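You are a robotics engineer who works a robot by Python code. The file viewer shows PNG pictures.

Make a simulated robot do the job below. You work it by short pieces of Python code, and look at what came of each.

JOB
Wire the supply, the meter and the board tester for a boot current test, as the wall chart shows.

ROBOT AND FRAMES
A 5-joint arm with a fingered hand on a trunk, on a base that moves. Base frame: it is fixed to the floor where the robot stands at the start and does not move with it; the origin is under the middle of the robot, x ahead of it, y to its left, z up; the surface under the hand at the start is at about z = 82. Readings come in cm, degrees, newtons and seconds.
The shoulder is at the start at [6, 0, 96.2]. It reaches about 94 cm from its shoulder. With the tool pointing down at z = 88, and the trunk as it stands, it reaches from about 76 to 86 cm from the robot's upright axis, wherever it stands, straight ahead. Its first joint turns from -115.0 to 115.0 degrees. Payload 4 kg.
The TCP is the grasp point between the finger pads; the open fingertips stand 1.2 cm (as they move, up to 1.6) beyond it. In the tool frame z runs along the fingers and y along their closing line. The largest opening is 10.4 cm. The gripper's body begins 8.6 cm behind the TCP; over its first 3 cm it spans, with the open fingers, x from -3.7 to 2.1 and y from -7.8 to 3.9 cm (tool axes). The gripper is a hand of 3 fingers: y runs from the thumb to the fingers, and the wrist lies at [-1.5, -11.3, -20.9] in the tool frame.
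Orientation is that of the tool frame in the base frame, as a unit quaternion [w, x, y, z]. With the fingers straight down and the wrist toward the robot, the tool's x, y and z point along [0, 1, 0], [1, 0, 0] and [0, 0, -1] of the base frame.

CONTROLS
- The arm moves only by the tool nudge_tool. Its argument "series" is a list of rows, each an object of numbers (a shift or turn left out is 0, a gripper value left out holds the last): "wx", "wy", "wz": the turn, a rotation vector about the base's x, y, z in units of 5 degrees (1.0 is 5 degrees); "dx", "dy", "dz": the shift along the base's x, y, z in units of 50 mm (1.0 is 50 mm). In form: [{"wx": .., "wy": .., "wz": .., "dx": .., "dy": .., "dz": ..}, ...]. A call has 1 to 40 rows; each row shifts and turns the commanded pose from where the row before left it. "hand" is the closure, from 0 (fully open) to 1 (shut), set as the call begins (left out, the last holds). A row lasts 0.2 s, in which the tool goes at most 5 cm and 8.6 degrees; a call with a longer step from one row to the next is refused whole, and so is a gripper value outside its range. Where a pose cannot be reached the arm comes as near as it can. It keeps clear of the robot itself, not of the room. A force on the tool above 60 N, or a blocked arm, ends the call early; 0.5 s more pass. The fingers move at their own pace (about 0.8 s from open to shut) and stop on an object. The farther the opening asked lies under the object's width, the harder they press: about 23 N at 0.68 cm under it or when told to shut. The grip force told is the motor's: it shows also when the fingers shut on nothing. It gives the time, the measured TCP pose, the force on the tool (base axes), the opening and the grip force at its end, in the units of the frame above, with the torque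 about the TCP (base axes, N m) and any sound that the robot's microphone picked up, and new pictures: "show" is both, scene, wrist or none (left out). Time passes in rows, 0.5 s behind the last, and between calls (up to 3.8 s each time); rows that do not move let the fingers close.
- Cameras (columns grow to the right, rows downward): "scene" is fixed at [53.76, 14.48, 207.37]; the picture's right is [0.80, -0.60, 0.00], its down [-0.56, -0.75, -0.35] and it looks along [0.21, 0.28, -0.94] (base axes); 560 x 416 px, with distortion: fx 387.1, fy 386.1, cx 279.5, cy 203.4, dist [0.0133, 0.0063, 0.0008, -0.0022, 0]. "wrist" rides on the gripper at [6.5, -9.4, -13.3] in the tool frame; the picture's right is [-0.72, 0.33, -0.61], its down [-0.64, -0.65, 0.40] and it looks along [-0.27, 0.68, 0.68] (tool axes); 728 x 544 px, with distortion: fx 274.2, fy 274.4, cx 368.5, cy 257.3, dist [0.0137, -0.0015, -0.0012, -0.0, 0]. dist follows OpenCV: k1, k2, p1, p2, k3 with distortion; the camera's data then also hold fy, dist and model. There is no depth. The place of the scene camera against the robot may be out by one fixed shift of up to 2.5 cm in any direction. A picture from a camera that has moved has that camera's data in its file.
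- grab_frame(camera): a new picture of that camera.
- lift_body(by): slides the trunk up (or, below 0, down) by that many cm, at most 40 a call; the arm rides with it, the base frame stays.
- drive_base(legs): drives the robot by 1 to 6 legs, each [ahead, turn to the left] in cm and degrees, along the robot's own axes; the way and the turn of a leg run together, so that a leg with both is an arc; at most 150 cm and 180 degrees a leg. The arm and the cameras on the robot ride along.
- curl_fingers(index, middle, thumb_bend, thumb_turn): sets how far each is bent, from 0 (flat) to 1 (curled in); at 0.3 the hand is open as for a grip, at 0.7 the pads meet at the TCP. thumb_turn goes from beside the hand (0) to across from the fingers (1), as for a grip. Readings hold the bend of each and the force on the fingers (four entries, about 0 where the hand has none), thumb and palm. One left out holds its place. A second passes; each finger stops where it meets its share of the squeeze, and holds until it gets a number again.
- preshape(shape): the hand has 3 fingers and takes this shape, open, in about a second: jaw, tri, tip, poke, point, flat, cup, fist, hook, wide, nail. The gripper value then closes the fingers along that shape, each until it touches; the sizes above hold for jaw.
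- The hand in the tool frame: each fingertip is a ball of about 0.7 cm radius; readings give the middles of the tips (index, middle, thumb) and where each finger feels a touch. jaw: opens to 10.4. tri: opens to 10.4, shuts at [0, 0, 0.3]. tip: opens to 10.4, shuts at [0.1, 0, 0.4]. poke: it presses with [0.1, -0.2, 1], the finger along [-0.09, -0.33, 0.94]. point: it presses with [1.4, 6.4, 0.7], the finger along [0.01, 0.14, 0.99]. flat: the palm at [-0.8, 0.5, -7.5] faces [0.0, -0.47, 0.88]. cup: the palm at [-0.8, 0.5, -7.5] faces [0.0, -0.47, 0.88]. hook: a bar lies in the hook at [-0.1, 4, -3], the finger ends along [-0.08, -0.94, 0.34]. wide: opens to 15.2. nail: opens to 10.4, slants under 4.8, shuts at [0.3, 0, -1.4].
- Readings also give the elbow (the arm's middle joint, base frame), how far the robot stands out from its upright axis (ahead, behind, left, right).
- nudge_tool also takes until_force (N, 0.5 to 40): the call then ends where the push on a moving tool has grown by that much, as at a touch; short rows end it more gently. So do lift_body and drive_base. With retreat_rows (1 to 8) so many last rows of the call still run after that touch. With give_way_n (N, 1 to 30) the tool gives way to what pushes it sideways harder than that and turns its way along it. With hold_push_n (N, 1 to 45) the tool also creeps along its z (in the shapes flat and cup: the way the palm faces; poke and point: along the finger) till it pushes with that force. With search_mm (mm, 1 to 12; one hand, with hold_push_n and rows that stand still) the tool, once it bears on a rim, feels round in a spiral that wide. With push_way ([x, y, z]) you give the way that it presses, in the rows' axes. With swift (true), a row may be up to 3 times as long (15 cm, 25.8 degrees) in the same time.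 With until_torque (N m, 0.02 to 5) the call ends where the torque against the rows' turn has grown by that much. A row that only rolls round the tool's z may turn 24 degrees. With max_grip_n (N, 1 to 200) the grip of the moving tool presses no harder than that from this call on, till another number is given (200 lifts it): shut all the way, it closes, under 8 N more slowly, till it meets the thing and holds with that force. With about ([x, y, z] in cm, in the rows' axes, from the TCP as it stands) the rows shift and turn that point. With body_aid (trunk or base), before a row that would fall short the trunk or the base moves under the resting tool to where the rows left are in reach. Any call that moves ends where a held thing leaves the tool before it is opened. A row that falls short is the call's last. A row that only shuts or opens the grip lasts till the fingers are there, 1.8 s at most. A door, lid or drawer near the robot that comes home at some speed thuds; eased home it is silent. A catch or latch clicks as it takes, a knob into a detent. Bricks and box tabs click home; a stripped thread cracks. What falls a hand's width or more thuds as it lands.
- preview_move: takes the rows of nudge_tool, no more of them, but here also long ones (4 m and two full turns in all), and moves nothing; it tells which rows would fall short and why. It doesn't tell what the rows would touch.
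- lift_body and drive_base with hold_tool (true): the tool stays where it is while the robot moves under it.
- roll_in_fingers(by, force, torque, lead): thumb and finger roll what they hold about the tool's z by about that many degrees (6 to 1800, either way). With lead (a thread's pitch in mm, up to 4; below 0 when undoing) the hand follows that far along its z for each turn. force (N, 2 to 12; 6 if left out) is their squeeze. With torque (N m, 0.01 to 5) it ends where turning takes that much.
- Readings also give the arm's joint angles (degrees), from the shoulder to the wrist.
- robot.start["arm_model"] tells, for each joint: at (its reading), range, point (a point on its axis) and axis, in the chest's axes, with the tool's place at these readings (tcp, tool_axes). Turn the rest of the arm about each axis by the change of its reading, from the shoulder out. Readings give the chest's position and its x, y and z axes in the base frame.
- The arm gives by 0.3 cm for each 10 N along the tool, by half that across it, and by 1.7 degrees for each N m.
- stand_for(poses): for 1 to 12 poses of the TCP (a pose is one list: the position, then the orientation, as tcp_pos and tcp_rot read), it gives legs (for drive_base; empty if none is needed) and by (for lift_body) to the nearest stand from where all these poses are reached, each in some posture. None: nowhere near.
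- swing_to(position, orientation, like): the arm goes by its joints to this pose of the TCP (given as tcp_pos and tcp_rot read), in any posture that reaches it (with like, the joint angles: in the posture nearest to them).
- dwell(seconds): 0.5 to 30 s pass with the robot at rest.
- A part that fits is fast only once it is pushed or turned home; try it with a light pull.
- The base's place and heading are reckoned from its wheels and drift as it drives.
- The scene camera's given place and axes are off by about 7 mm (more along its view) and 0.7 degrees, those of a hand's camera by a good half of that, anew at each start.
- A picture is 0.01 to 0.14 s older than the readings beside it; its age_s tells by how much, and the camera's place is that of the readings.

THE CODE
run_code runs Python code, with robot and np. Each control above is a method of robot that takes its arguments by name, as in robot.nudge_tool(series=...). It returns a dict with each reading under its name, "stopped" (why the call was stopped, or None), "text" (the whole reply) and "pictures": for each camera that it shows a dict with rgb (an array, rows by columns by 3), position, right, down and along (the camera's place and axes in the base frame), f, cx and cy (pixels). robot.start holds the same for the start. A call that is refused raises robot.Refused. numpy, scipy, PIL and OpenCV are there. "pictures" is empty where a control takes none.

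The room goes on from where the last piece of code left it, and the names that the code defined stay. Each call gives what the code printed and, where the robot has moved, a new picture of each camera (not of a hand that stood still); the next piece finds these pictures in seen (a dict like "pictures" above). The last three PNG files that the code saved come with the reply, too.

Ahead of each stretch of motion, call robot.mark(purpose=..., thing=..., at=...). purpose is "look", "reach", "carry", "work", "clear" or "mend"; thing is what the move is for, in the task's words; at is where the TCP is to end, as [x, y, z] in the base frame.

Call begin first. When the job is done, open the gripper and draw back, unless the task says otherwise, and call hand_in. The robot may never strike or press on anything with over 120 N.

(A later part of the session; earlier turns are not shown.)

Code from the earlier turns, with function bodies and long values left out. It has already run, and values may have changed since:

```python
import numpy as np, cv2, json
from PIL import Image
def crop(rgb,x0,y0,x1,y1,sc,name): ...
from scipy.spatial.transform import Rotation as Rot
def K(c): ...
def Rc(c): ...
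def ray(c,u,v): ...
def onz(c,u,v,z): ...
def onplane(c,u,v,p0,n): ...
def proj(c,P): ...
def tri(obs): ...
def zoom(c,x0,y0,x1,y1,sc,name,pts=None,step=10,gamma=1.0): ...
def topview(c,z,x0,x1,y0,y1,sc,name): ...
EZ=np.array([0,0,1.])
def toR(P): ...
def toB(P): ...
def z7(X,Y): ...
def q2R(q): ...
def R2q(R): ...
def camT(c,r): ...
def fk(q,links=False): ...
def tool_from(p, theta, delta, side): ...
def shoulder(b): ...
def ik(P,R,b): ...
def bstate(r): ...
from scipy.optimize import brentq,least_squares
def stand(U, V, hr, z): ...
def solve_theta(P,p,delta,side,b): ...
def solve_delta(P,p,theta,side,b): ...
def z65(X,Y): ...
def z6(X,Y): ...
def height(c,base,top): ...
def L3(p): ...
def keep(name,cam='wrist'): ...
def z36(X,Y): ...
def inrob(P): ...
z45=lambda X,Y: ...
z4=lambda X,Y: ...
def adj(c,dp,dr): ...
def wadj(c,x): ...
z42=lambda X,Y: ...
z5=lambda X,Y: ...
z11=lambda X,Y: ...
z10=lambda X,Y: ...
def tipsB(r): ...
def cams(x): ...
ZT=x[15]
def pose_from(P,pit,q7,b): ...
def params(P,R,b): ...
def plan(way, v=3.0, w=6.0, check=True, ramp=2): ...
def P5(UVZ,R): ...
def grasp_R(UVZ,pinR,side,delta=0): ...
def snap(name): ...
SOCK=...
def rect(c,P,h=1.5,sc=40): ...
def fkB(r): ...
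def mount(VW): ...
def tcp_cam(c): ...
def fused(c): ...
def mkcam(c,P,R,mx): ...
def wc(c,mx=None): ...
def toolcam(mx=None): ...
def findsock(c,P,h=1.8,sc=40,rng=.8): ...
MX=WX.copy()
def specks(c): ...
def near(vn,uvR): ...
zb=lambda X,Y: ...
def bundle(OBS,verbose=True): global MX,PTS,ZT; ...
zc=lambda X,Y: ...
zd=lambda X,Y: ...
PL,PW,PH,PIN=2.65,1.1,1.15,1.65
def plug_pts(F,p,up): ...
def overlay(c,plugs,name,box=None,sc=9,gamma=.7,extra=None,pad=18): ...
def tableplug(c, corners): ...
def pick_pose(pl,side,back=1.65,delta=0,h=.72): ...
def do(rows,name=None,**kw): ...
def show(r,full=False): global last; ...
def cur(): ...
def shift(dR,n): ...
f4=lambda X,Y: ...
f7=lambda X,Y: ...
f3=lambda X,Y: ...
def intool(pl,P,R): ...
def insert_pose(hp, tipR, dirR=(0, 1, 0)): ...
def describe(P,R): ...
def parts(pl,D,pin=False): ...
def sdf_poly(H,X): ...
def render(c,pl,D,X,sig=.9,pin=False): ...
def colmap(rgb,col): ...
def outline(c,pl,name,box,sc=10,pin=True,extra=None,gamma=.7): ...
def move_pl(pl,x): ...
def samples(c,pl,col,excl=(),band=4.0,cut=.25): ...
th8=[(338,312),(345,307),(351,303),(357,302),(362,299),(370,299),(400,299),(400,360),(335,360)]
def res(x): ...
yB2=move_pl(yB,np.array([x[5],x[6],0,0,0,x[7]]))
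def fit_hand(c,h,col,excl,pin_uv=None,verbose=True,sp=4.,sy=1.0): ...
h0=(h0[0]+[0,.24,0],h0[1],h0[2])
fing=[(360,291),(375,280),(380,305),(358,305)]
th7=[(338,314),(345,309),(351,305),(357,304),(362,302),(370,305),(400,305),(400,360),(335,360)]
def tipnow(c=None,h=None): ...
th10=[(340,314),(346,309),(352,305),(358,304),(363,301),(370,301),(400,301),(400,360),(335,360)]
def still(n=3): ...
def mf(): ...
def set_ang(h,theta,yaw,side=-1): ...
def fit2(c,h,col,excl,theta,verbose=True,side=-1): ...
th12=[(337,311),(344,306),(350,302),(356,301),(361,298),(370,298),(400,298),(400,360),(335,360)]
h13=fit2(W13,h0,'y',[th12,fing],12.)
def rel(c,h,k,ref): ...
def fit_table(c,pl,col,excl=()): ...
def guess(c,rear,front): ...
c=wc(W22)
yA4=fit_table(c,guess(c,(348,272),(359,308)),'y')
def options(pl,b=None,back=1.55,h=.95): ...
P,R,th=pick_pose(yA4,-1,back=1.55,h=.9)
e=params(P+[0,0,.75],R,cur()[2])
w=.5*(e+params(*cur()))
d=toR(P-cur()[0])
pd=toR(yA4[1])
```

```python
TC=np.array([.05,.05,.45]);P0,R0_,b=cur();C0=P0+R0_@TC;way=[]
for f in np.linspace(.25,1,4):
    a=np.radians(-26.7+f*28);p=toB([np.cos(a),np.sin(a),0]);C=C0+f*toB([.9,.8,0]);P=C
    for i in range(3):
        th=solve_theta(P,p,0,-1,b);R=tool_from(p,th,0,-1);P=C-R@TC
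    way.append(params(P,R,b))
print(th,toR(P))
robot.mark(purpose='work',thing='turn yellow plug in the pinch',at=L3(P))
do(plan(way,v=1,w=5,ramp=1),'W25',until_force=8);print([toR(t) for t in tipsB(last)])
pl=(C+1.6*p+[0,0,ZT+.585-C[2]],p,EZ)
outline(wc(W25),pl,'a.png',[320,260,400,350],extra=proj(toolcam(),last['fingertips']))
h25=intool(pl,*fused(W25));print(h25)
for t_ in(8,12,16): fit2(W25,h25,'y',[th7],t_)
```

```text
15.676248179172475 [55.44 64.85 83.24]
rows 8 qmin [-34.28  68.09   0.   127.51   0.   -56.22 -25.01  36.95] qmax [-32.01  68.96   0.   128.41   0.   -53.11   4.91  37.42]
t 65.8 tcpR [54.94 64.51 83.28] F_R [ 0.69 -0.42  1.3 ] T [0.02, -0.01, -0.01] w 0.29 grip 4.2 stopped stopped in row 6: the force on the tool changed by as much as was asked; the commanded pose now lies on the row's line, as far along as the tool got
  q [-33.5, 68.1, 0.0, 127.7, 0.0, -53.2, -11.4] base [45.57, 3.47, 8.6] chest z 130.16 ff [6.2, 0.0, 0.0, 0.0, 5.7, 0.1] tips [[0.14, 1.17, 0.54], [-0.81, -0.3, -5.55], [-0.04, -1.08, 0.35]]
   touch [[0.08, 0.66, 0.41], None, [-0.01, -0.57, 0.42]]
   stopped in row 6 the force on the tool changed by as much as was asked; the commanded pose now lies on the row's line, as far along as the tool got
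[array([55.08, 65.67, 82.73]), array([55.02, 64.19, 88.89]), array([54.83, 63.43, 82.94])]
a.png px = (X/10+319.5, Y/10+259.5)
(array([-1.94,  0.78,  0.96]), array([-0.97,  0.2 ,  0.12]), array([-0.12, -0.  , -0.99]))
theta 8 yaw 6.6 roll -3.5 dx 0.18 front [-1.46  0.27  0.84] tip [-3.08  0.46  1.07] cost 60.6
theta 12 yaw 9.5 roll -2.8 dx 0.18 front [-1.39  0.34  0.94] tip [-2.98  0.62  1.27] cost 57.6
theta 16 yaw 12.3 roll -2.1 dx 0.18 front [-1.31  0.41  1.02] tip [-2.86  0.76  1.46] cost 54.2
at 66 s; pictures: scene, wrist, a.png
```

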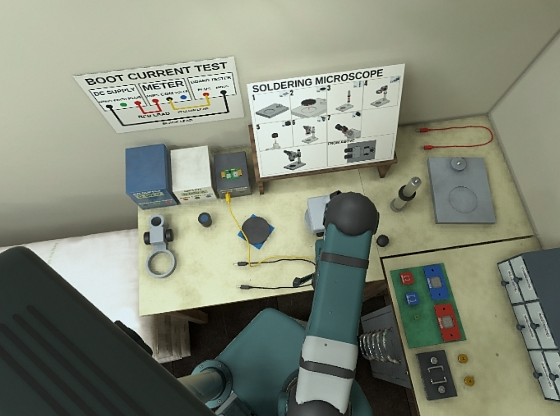

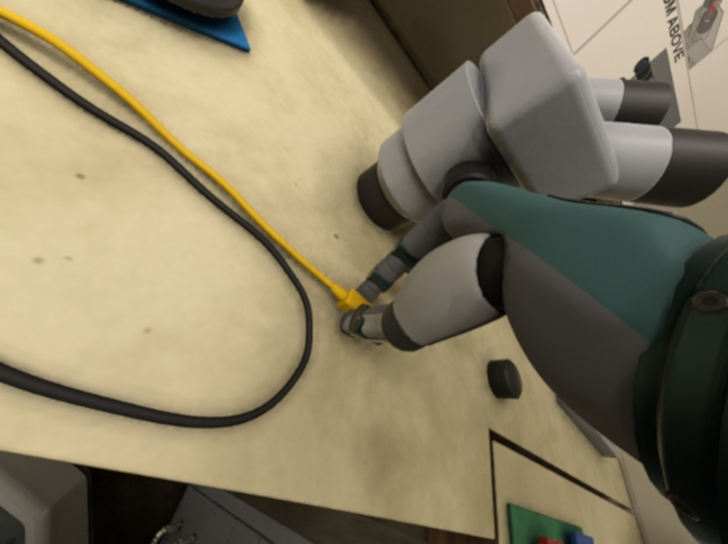

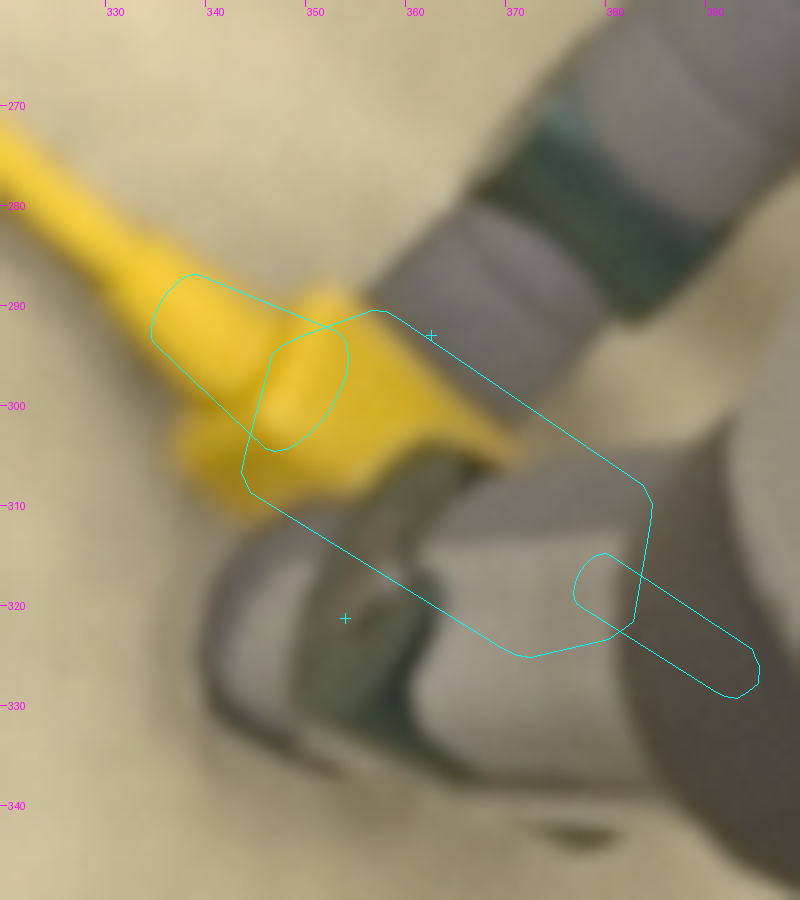

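```python
print('head check',proj(wc(W25),toB([52.24,70.68,96.48])))
P0,R0_,b=cur();C0=P0+R0_@TC;way=[];a0=np.degrees(np.arctan2(*toR(R0_[:,1])[1::-1]))-90;print(a0,toR(C0))
for f in np.linspace(.34,1,3):
    a=np.radians(a0+f*(3-a0));p=toB([np.cos(a),np.sin(a),0]);C=C0+f*toB([.3,.2,0])+[0,0,.04];P=C
    for i in range(3):
        th=solve_theta(P,p,0,-1,b);R=tool_from(p,th,0,-1);P=C-R@TC
    way.append(params(P,R,b))
print(th,toR(P))
do(plan(way,v=1,w=3.5,ramp=1)+still(2),'W26');print([toR(t) for t in tipsB(last)])
pl=(C+1.6*p+[0,0,ZT+.585-C[2]],p,EZ)
h26=intool(pl,*fused(W26));print(h26)
for t_ in(8,12,16): g=fit2(W26,h26,'y',[th7],t_)
outline(toolcam()|{'rgb':W26['rgb']},g,'a.png',[320,260,400,350],extra=proj(toolcam(),last['fingertips']))
```

```text
head check [[574.98  69.81]]
-10.302564668693108 [54.98 64.53 82.81]
16.833273972111844 [55.2  64.68 83.29]
rows 6 qmin [-34.68  68.1    0.   127.78   0.   -57.3  -26.7   37.16] qmax [-33.52  69.15   0.   128.     0.   -53.55 -12.88  37.27]
t 67.5 tcpR [55.35 64.51 83.31] F_R [0.12 0.41 0.7 ] T [0.01, 0.04, 0.0] w 0.29 grip 3.8 stopped None
  q [-34.7, 69.1, 0.0, 127.8, 0.0, -57.0, -27.0] base [45.57, 3.47, 8.6] chest z 130.16 ff [5.8, 0.0, 0.0, 0.0, 5.7, 0.0] tips [[0.14, 1.17, 0.54], [-0.81, -0.3, -5.55], [-0.04, -1.08, 0.35]]
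   mean force [-0.27, 0.69, 1.26]
   touch [[0.07, 0.62, 0.42], None, [0.06, -0.6, 0.39]]
[array([55.31, 65.67, 82.75]), array([54.52, 64.18, 88.85]), array([55.55, 63.43, 82.99])]
(array([-1.23,  0.05,  1.17]), array([-0.96, -0.  ,  0.29]), array([-0.29, -0.  , -0.96]))
theta 8 yaw -0.5 roll -2.6 dx 0.18 front [-1.48  0.08  0.82] tip [-3.12  0.07  1.05] cost 68.3
theta 12 yaw 2.7 roll -2.2 dx 0.18 front [-1.43  0.17  0.92] tip [-3.04  0.25  1.26] cost 64.8
theta 16 yaw 5.9 roll -1.7 dx 0.18 front [-1.35  0.25  1.01] tip [-2.93  0.42  1.46] cost 61.0
a.png px = (X/10+319.5, Y/10+259.5)
at 67 s; pictures: scene, wrist, a.png
```

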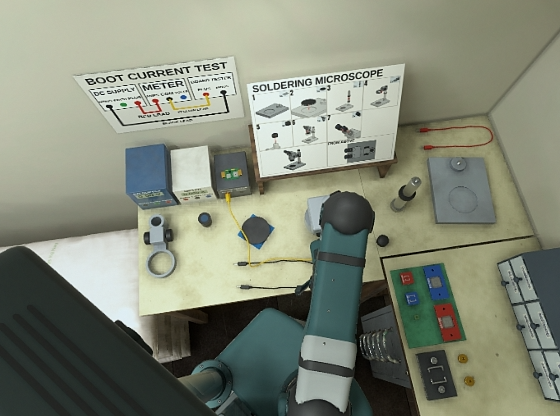

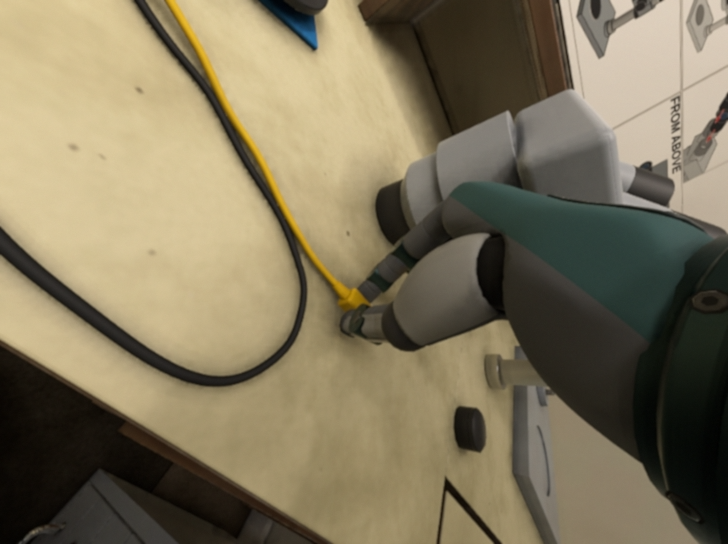

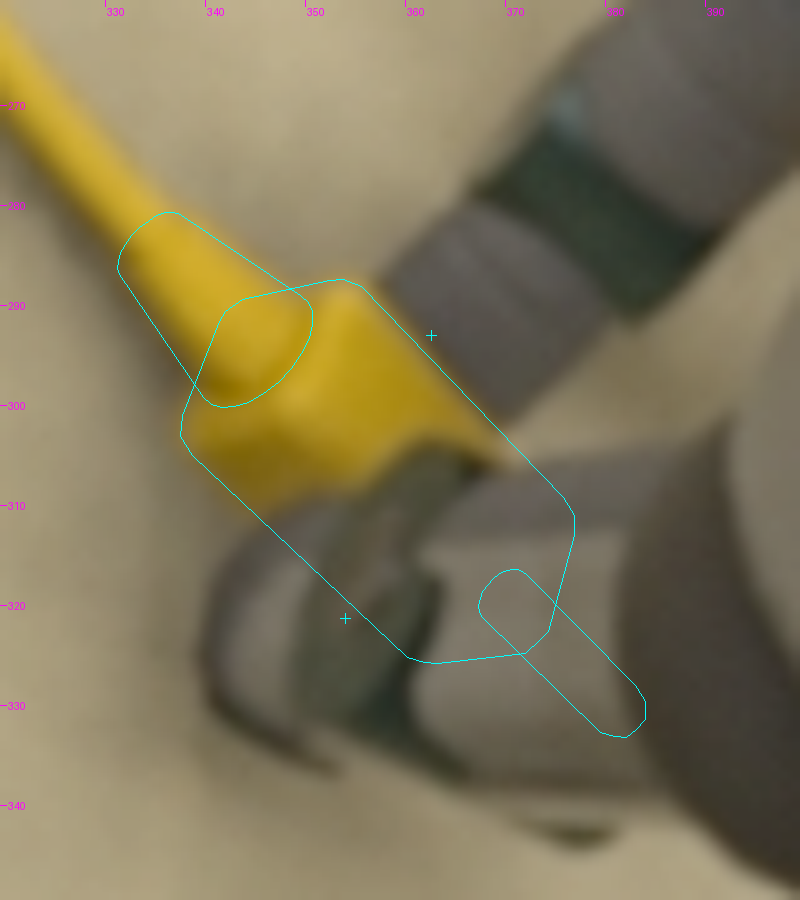

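```python
hp=(np.array([-1.5,.08,.95]),h13[1],h13[2])
Ph,Rh=insert_pose(hp,SOCK['mC']+[-.8,-1.2,.9]);describe(Ph,Rh)
p0=params(*cur());e=params(Ph,Rh,cur()[2])
def mid(f,UVZ):
    w=(1-f)*p0+f*e;w[:3]=toB(UVZ);return w
w1=p0.copy();w1[:3]+=toB([-.8,-.8,3])
rows=plan([w1,mid(.3,[41,65,93]),mid(.75,[21,70,94]),mid(1,[13.5,77.5,91.5]),mid(1,[14.3,83,88.8]),e],v=2.6,w=5);print(robot.preview_move(series=rows)['text'])
robot.mark(purpose='carry',thing='yellow lead plug to meter COM',at=L3(Ph))
do(still(4)+rows,'W27',hand=1.0,max_grip_n=200)
for t_ in(16,12): h27=fit2(W27,hp,'y',[th8,fing],t_)
outline(toolcam()|{'rgb':W27['rgb']},h27,'a.png',[320,265,420,380],sc=8,extra=proj(wc(W27),[toB(SOCK[k]) for k in('mC','mV')]))
d=rel(W27,h27,'mC','mV')
```

```text
tcp [15.78 85.56 87.64] y dip 33.4 q [-80.73  78.68   0.    55.12   0.    36.88 -70.69] D 65.0 cam [ 17.65  76.94 102.77]
rows 28 qmin [-86.55  44.87   0.    55.14   0.   -57.28 -70.7   30.77] qmax [-34.57  78.67   0.   140.03   0.    36.85 -27.11  64.98]
every row is in reach
fingertips at the last pose, as now bent (base frame): [[54.3, 67.8, 86.7], [52.3, 68.6, 92.5], [56.0, 67.1, 88.0]]
t 74.3 tcpR [15.68 85.79 87.62] F_R [ 0.15  0.77 -0.6 ] T [0.0, 0.0, 0.02] w 0.27 grip 23.0 stopped None
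  q [-80.8, 79.2, 0.0, 54.2, 0.0, 37.2, -70.8] base [45.57, 3.47, 8.6] chest z 130.16 ff [23.2, 0.0, 0.1, 0.0, 23.0, 0.1] tips [[0.08, 1.11, 0.44], [-0.86, -0.24, -5.79], [0.04, -1.0, 0.3]]
   touch [[0.08, 0.73, 0.32], None, [0.05, -0.43, 0.31]]
theta 16 yaw 10.7 roll 1.1 dx 0.04 front [-1.41  0.43  0.94] tip [-2.96  0.74  1.38] cost 27.7
theta 12 yaw 7.4 roll 0.2 dx 0.04 front [-1.5   0.35  0.86] tip [-3.1   0.56  1.2 ] cost 31.9
a.png px = (X/8+319.5, Y/8+264.5)
tip-socket [-1.38 -1.07  0.77] axis [-0.14  0.99 -0.09] ring off [ 0.01 -0.13]
at 74 s; pictures: scene, wrist, a.png
```

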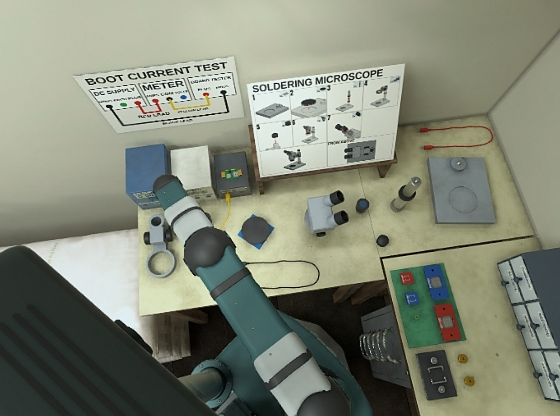

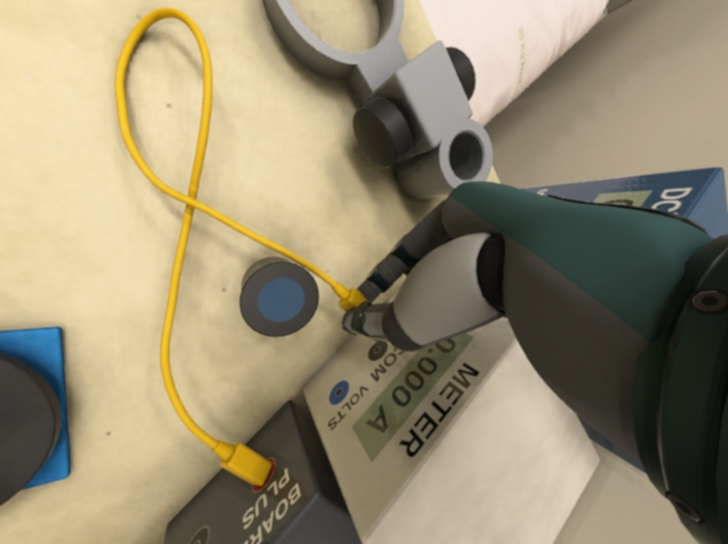

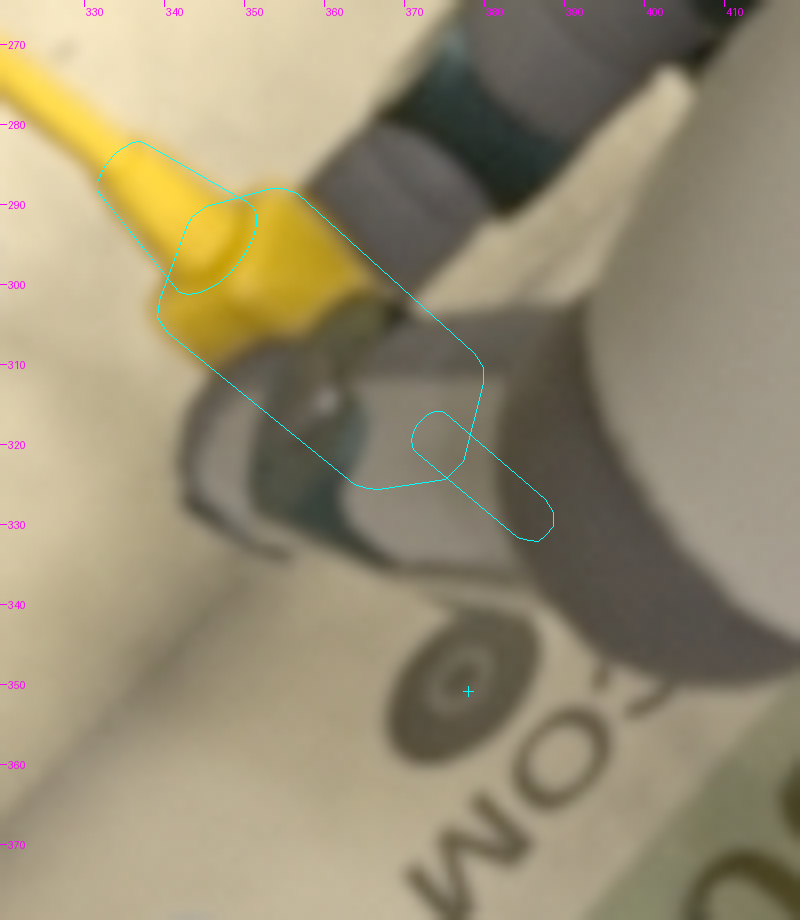

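```python
tiles=[]
for vn in('W15','W10','W27','W26','W25','W24'):
    a=np.asarray(globals()[vn]['rgb']).astype(float)[274:318,324:376];g=a[...,:2].mean(2)
    t=cv2.resize(a,None,fx=9,fy=9,interpolation=cv2.INTER_CUBIC);lo,hi=np.percentile(g[15:35,15:40],[2,99]);t=np.clip((t-lo*.6)/(hi-lo*.6),0,1)*255
    t=np.ascontiguousarray(t.astype('uint8'));cv2.putText(t,vn,(5,385),0,.8,(255,0,255),2);tiles.append(t)
Image.fromarray(np.vstack([np.hstack(tiles[:3]),np.hstack(tiles[3:])])).save('a.png')
zoom(W27,195,420,295,510,10,'b.png',gamma=.7)
```

```text
b.png px = (X/10+194.5, Y/10+419.5)
at 74 s; pictures: a.png, b.png
```

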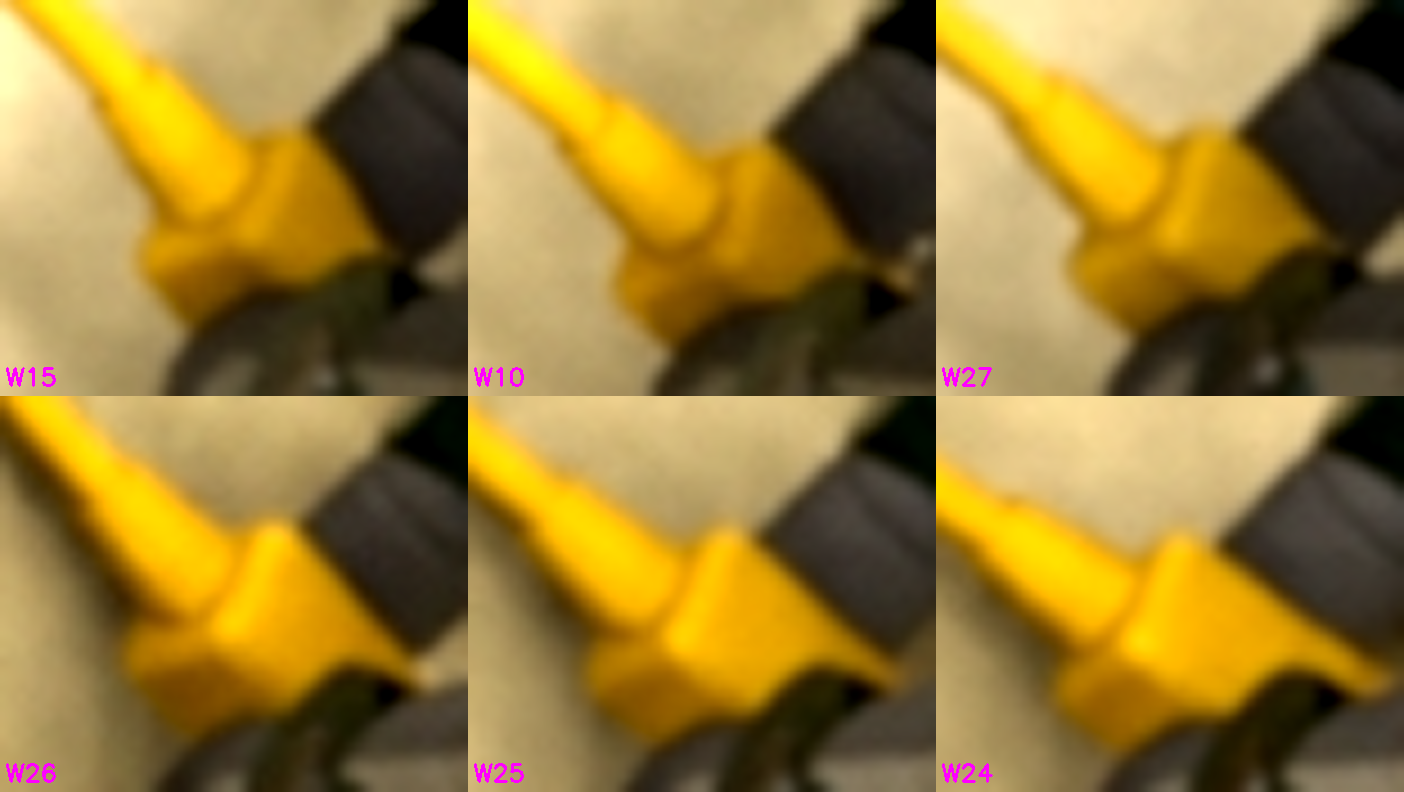

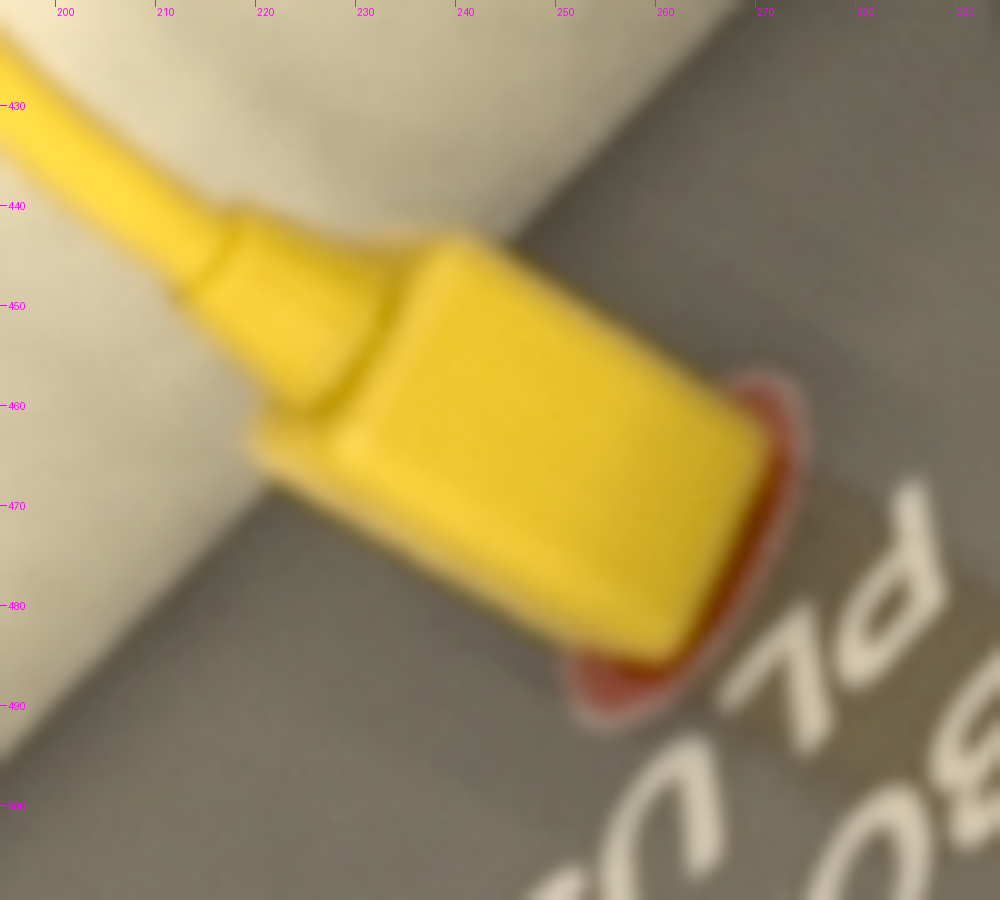

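```python
TH=1.5
hp=fit2(W27,hp,'y',[th8,fing],TH)
def lean(h,dth,side=-1):
    # same tip, axis turned by dth about the closing line
    tip=h[0]+PIN*h[1];R=Rot.from_rotvec([0,-side*np.radians(dth),0]).as_matrix();p=R@h[1];return (tip-PIN*p,p,R@h[2])
print(lean(hp,3)[1])
Pi,Ri=insert_pose(lean(hp,3),SOCK['mC']+[-.1,-.4,-.05]);describe(Pi,Ri)
robot.mark(purpose='carry',thing='yellow lead plug to meter COM',at=L3(Pi))
do(plan([params(Pi,Ri,cur()[2])],v=.6,w=4,ramp=1),'W28');h28=fit2(W28,hp,'y',[th8,fing],TH);d=rel(W28,h28,'mC','mV')
outline(toolcam()|{'rgb':W28['rgb']},h28,'a.png',[320,265,420,380],sc=8,extra=proj(wc(W28),[toB(SOCK[k]) for k in('mC','mV')]))
```

```text
theta 1.5 yaw -1.4 roll -1.8 dx 0.04 front [-1.62  0.09  0.59] tip [-3.27  0.05  0.63] cost 40.2
[-1.   -0.02  0.08]
tcp [16.59 86.37 86.48] y dip 35.7 q [-79.59  88.61   0.    36.06   0.    52.24 -66.89] D 68.3 cam [ 17.11  79.2  102.44]
rows 4 qmin [-80.52  80.37   0.    36.09   0.    39.43 -70.12  65.68] qmax [-79.59  88.59   0.    51.88   0.    52.2  -66.9   68.3 ]
t 75.6 tcpR [16.66 86.16 86.61] F_R [-0.19  0.35  0.1 ] T [0.06, 0.04, -0.01] w 0.27 grip 22.5 stopped None
  q [-79.7, 88.1, 0.0, 37.1, 0.0, 51.6, -67.0] base [45.57, 3.47, 8.6] chest z 130.16 ff [23.3, 0.1, 0.0, 0.0, 23.1, 0.1] tips [[0.08, 1.11, 0.44], [-0.86, -0.24, -5.79], [0.02, -0.92, 0.33]]
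   touch [[0.09, 0.72, 0.46], None, [-0.06, -0.47, 0.36]]
theta 1.5 yaw -3.5 roll 0.8 dx 0.06 front [-1.62  0.07  0.65] tip [-3.26 -0.03  0.69] cost 48.4
tip-socket [ 0.01 -0.6   0.17] axis [-0.    1.    0.06] ring off [ 0.03 -0.16]
a.png px = (X/8+319.5, Y/8+264.5)
at 76 s; pictures: scene, wrist, a.png
```

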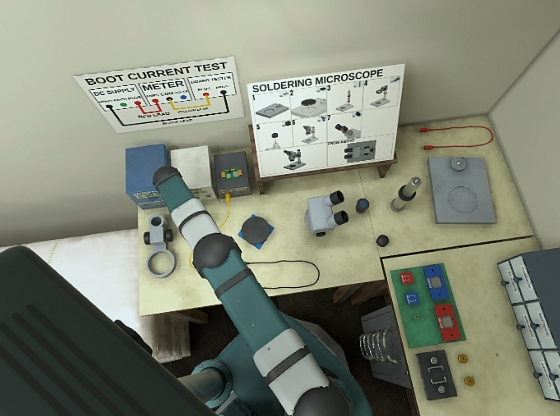

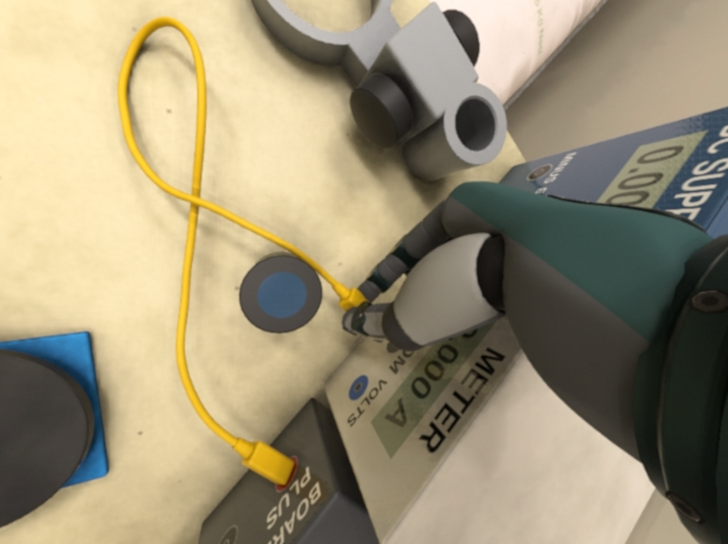

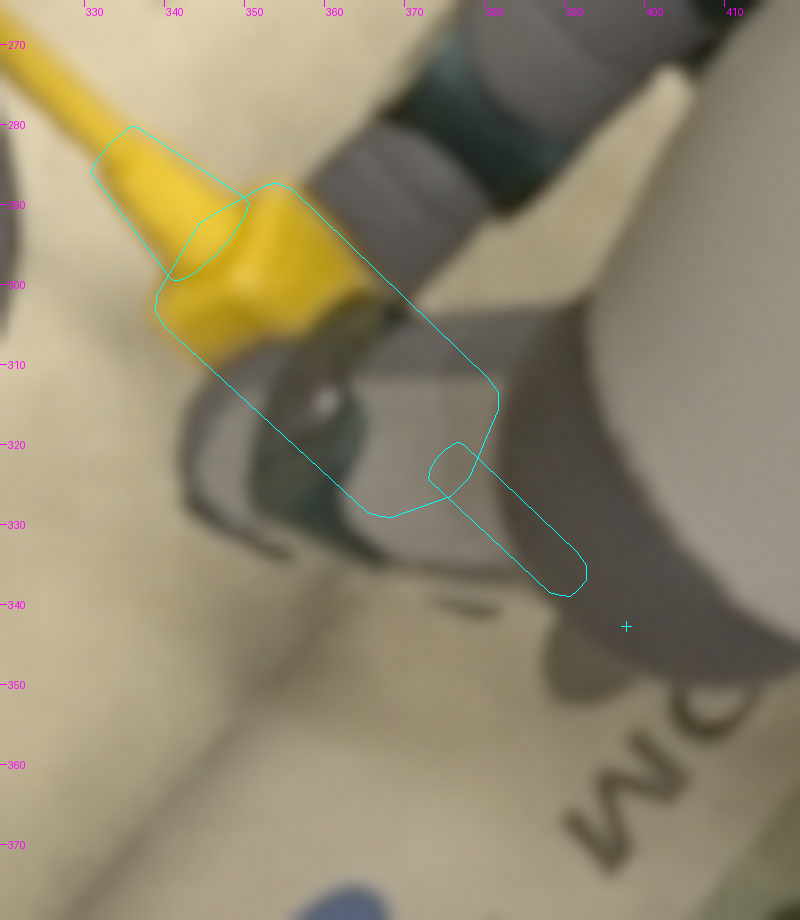

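```python
robot.mark(purpose='work',thing='push yellow plug into meter COM',at=L3(cur()[0]+toB([-.1,2.2,0])))
TH=3.
do(shift([-.11,.25,-.04],2)+shift([0,.9,0],12),'W29',until_force=2);h29=fit2(W29,hp,'y',[th8,fing],TH);d=rel(W29,h29,'mC','mV')
outline(toolcam()|{'rgb':W29['rgb']},h29,'a.png',[320,265,420,380],sc=8,extra=proj(wc(W29),[toB(SOCK[k]) for k in('mC','mV')]))
```

```text
t 78.0 tcpR [16.31 86.88 86.64] F_R [-0.21 -1.48 -0.3 ] T [0.02, 0.02, -0.03] w 0.27 grip 23.1 stopped stopped in row 8: the force on the tool changed by as much as was asked; the commanded pose now lies on the row's line, as far along as the tool got
  q [-79.7, 90.9, 0.0, 31.4, 0.0, 54.6, -67.1] base [45.57, 3.47, 8.6] chest z 130.16 ff [23.1, 0.0, 0.0, 0.1, 23.1, 0.0] tips [[0.08, 1.11, 0.44], [-0.86, -0.24, -5.79], [0.03, -1.01, 0.26]]
   touch [[0.12, 0.7, 0.37], None, [0.03, -0.48, 0.27]]
   stopped in row 8 the force on the tool changed by as much as was asked; the commanded pose now lies on the row's line, as far along as the tool got
theta 3.0 yaw -2.1 roll 0.4 dx 0.05 front [-1.56  0.06  0.63] tip [-3.21  0.    0.72] cost 42.3
tip-socket [-0.3  -0.03  0.12] axis [-0.01  1.    0.03] ring off [ 0.04 -0.15]
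a.png px = (X/8+319.5, Y/8+264.5)
at 78 s; pictures: scene, wrist, a.png
```

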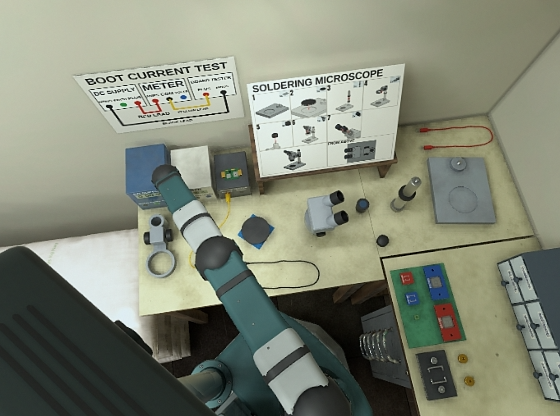

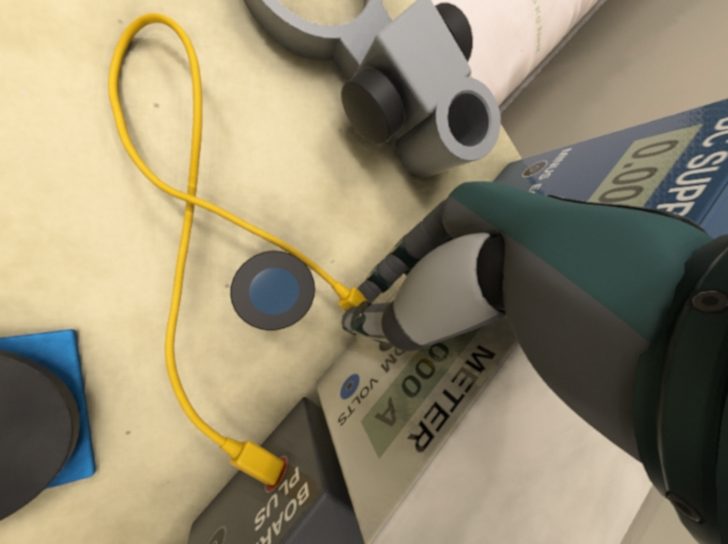

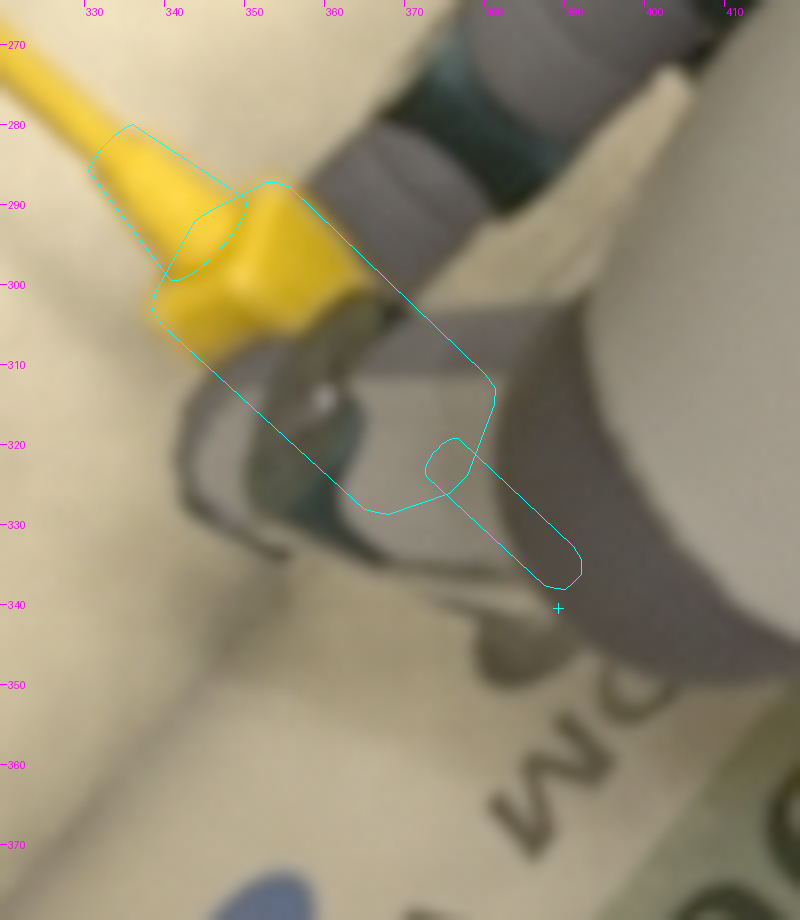

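```python
do(shift([.2,0,-.1],2)+still(4),'W30');print('meanF',mf());h30=fit2(W30,hp,'y',[th8,fing],TH);d=rel(W30,h30,'mC','mV')
```

```text
t 79.2 tcpR [16.65 86.75 86.3 ] F_R [ 0.2  -0.57  0.5 ] T [0.02, -0.01, -0.01] w 0.27 grip 22.8 stopped None
  q [-79.5, 90.4, 0.0, 32.6, 0.0, 53.8, -67.3] base [45.57, 3.47, 8.6] chest z 130.16 ff [23.2, 0.0, 0.1, 0.0, 22.9, 0.0] tips [[0.08, 1.11, 0.44], [-0.86, -0.24, -5.79], [0.03, -1.01, 0.26]]
   mean force [-0.04, -0.1, -0.16]
   touch [[0.11, 0.67, 0.4], None, [-0.03, -0.51, 0.33]]
meanF [ 0.01 -0.11 -0.16]
theta 3.0 yaw -2.9 roll 0.7 dx 0.05 front [-1.59  0.04  0.63] tip [-3.23 -0.05  0.72] cost 44.4
tip-socket [ 0.02 -0.04  0.01] axis [0.   1.   0.04] ring off [ 0.01 -0.23]
at 79 s; pictures: scene, wrist
```

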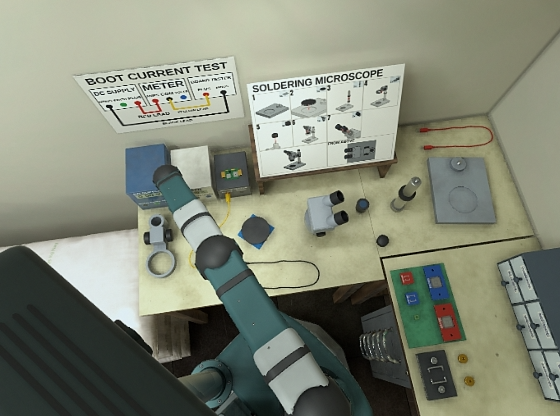

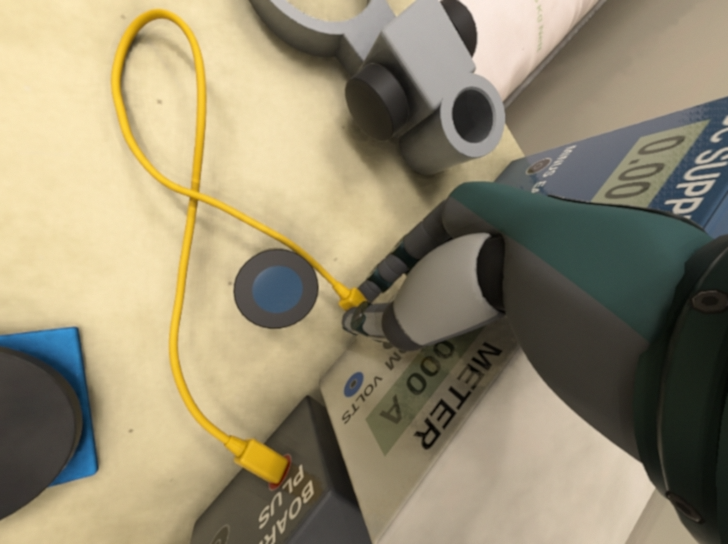

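```python
do(shift([-.02,.85,0],9),'W31',until_force=10);h31=fit2(W31,hp,'y',[th8,fing],TH);d=rel(W31,h31,'mC','mV')
outline(toolcam()|{'rgb':W31['rgb']},h31,'a.png',[320,265,420,380],sc=8,extra=proj(wc(W31),[toB(SOCK[k]) for k in('mC','mV')]))
```

```text
t 81.3 tcpR [16.59 86.98 86.44] F_R [-2.22 -5.32 -0.4 ] T [-0.05, 0.04, 0.01] w 0.27 grip 22.5 stopped stopped in row 8: the force on the tool changed by as much as was asked; the commanded pose now lies on the row's line, as far along as the tool got
  q [-79.5, 92.6, 0.0, 28.2, 0.0, 56.6, -67.4] base [45.57, 3.47, 8.6] chest z 130.18 ff [23.8, 0.1, 0.1, 0.1, 22.3, 0.0] tips [[0.08, 1.11, 0.44], [-0.81, -0.18, -5.92], [0.22, -1.01, 0.28]]
   touch [[0.19, 0.72, 0.43], None, [0.28, -0.56, 0.28]]
   stopped in row 8 the force on the tool changed by as much as was asked; the commanded pose now lies on the row's line, as far along as the tool got
theta 3.0 yaw -5.0 roll 1.5 dx -0.14 front [-1.43 -0.02  0.63] tip [-3.07 -0.16  0.72] cost 52.0
tip-socket [ 0.07 -0.04  0.04] axis [0.03 1.   0.05] ring off [ 0.01 -0.15]
a.png px = (X/8+319.5, Y/8+264.5)
at 81 s; pictures: scene, wrist, a.png
```

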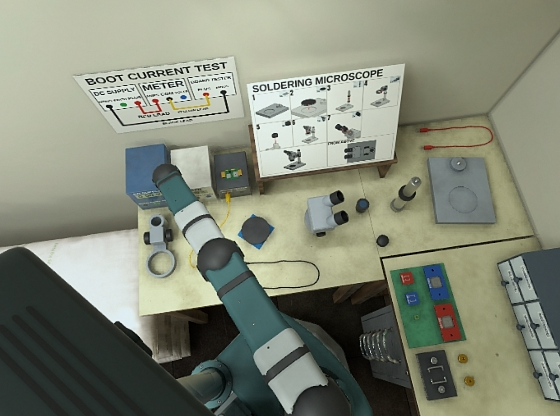

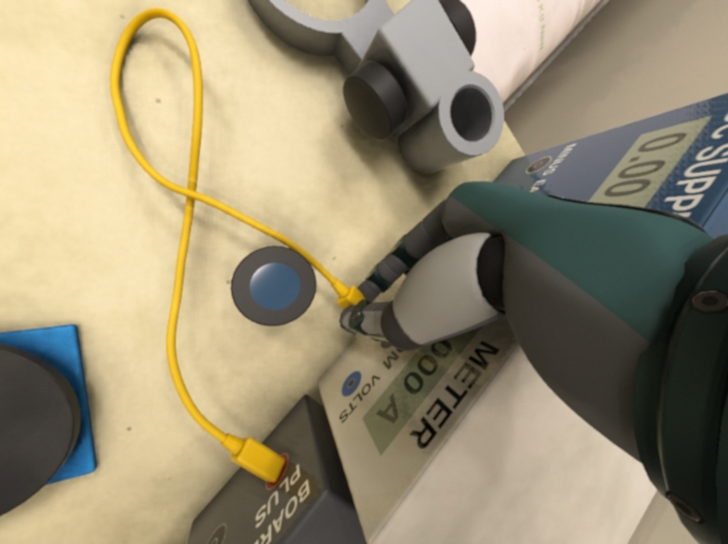

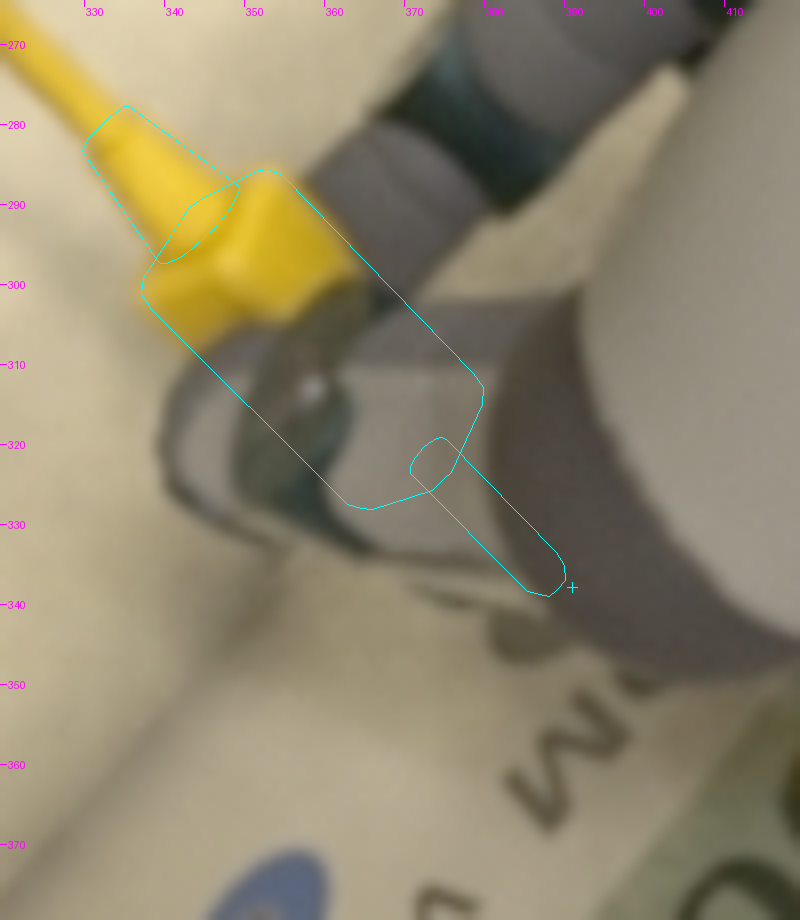

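```python
r=robot.dwell(seconds=0.8);show(r);print('meanF',mf(),'torque',toR(r['ft_torque']))
```

```text
t 82.1 tcpR [16.56 86.93 86.4 ] F_R [ 0.51 -4.05 -0.6 ] T [-0.05, 0.01, -0.03] w 0.27 grip 22.9 stopped None
  q [-79.4, 92.0, 0.0, 29.4, 0.0, 56.0, -67.4] base [45.57, 3.47, 8.6] chest z 130.18 ff [24.3, 0.0, 0.0, 0.1, 23.3, 0.0] tips [[0.08, 1.11, 0.44], [-0.81, -0.18, -5.92], [0.09, -0.93, 0.3]]
   mean force [-3.22, -3.24, -0.47]
   touch [[0.05, 0.68, 0.46], None, [0.0, -0.41, 0.27]]
meanF [-1.27 -4.39 -0.47] torque [-0.05 -0.02 -0.03]
at 82 s; pictures: scene, wrist
```

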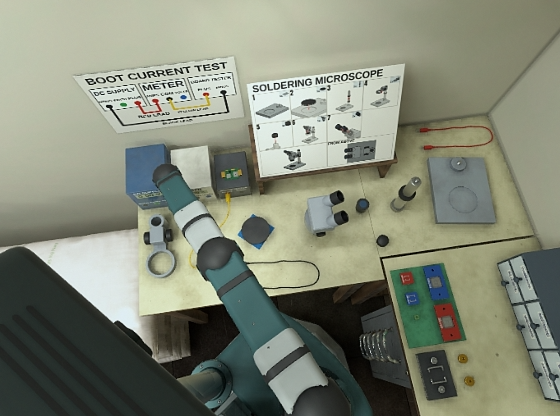

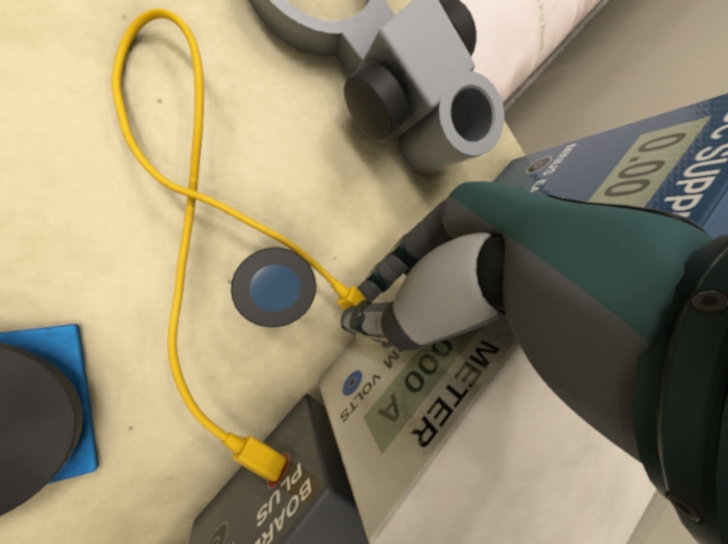

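```python
h24=intool(yA4,*fused(W24));print(h24)
fit2(W24,h24,'y',[th7],-4.2);print('W7',intool(yB2,*fused(W7)));fit2(W7,h0,'y',[th7],15.7)
def refine(c,rings,sp=(),use_eye=False,verbose=True):
    P,R=fused(c);c0=mkcam(c,P,R,MX);ob=[]
    for k in rings:
        uv,im,bs=findsock(c0,SOCK[k],rng=.4);ob.append((toB(SOCK[k]),uv))
    c['pose']=(P,R);S=specks(c)
    for k in sp:
        uv,Q=min(S,key=lambda t:np.hypot(*(t[1][:2]-PTS[k][:2])))
        if np.hypot(*(Q[:2]-PTS[k][:2]))<.45: ob.append((toB(PTS[k]),np.array(uv)))
    X=np.array([o[0] for o in ob]);U=np.array([o[1] for o in ob])
    mk=lambda x:(P+x[:3],Rot.from_rotvec(np.radians(x[3:])).as_matrix()@R)
    sol=least_squares(lambda x:np.r_[((proj(mkcam(c,*mk(x),MX),X)-U)/.4).ravel(),x[:3]/.12,x[3:]/.12],np.zeros(6),loss='soft_l1')
    c['pose']=mk(sol.x)
    if verbose: print(len(ob),'shift',toR(sol.x[:3]),'rot',toR(sol.x[3:]),'res',np.round(sol.fun[:-6]*.4,1))
def tip2(c,h,k):
    P,R=c['pose'];t=toR(P+R@(h[0]+PIN*h[1]))-SOCK[k];print('   tip-socket',t,'axis',toR(R@h[1]));return t
for vn,ex in[('W10',th10),('W11',th10),('W12',th12),('W15',th12),('W16',th12),('W18',th12)]:
    c=globals()[vn];print(vn);refine(c,['tM','sP'],['k2','k9','k8']);tip2(c,fit2(c,h0,'y',[ex,fing],12.,verbose=False),'tP')
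for vn in('W29','W30','W31'):
    c=globals()[vn];print(vn);refine(c,['mV','sM'],['k2','k9','k8']);tip2(c,fit2(c,hp,'y',[th8,fing],3.,verbose=False),'mC')
```

```text
(array([-1.59, -0.07,  0.58]), array([-1.  , -0.  , -0.08]), array([ 0.08, -0.  , -1.  ]))
theta -4.2 yaw 4.7 roll -4.3 dx 0.18 front [-1.55  0.23  0.5 ] tip [-3.19  0.36  0.37] cost 58.8
W7 (array([-1.57, -0.12,  1.08]), array([-0.96,  0.02,  0.27]), array([-0.27,  0.  , -0.96]))
theta 15.7 yaw 4.6 roll -2.3 dx 0.15 front [-1.46  0.19  0.98] tip [-3.04  0.32  1.43] cost 43.5
W10
3 shift [0.02 0.14 0.06] rot [-0.    0.   -0.01] res [ 0.1 -0.1  0.   0.1 -0.1  0.1]
   tip-socket [-0.33  0.03 -0.05] axis [-0.11  0.99  0.  ]
W11
3 shift [0.05 0.05 0.03] rot [ 0.    0.05 -0.06] res [-0.1 -0.1  0.1  0.1 -0.   0. ]
   tip-socket [-0.07  0.05  0.02] axis [-0.1   1.    0.01]
W12
3 shift [0.05 0.09 0.02] rot [-0.    0.02 -0.03] res [-0.  -0.1  0.1  0.1 -0.   0.1]
   tip-socket [0.63 0.02 0.5 ] axis [0.19 0.96 0.19]
W15
4 shift [ 0.05  0.06 -0.  ] rot [0.02 0.03 0.02] res [ 0.  -0.1  0.1  0.1 -0.   0.  -0.1  0.1]
   tip-socket [-0.07  0.16  0.02] axis [-0.01  1.   -0.  ]
W16
3 shift [0.06 0.07 0.02] rot [-0.    0.01 -0.02] res [ 0.  -0.1  0.1  0.1 -0.1  0.1]
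   tip-socket [-0.12  1.14 -0.06] axis [-0.  1. -0.]
W18
3 shift [0.01 0.09 0.01] rot [-0.   -0.01  0.01] res [ 0.1 -0.1  0.   0.  -0.1  0.1]
   tip-socket [-0.15  1.63 -0.07] axis [-0.04  1.   -0.03]
W29
4 shift [0.   0.08 0.01] rot [ 0.03 -0.    0.  ] res [ 0.1 -0.1  0.1  0.  -0.1 -0.  -0.   0.1]
   tip-socket [-0.25  0.05 -0.02] axis [-0.01  1.    0.03]
W30
4 shift [0.02 0.09 0.08] rot [-0.   -0.04 -0.02] res [ 0.2 -0.1  0.   0.1 -0.1  0.  -0.   0.1]
   tip-socket [ 0.06  0.05 -0.14] axis [0.   1.   0.04]
W31
4 shift [ 0.03  0.1  -0.  ] rot [ 0.01  0.   -0.03] res [ 0.1 -0.1  0.1  0.1 -0.1 -0.1 -0.1  0.1]
   tip-socket [ 0.11  0.06 -0.11] axis [0.03 1.   0.05]
at 82 s; pictures: none, as the robot has not moved
```

```python
def look(vn,h,k,rings,theta,ex,col='y',side=-1):
    c=globals()[vn];refine(c,rings,['k2','k9','k8'],verbose=False);g=fit2(c,h,col,ex,theta,side=side);return g,tip2(c,g,k)
robot.mark(purpose='mend',thing='line up yellow plug with meter COM',at=L3(cur()[0]+toB([-.15,-.25,.08])))
do(shift([0,-.25,0],1)+shift([-.13,0,.08],1),'W32');g,t=look('W32',hp,'mC',['mV','sM'],3.,[th8,fing])
```

```text
t 82.8 tcpR [16.66 86.71 86.53] F_R [ 0.32 -0.17 -0.6 ] T [0.01, -0.02, -0.03] w 0.27 grip 23.0 stopped None
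  q [-79.5, 91.0, 0.0, 31.2, 0.0, 54.9, -67.2] base [45.57, 3.47, 8.6] chest z 130.18 ff [23.9, 0.0, 0.1, 0.0, 23.7, 0.1] tips [[0.08, 1.11, 0.44], [-0.81, -0.18, -5.92], [0.06, -0.87, 0.35]]
   touch [[0.12, 0.66, 0.46], None, [0.07, -0.46, 0.29]]
theta 3.0 yaw -2.8 roll 0.7 dx 0.02 front [-1.57  0.11  0.71] tip [-3.22  0.03  0.8 ] cost 47.7
   tip-socket [-0.02  0.06 -0.16] axis [0.   1.   0.03]
at 83 s; pictures: scene, wrist
```

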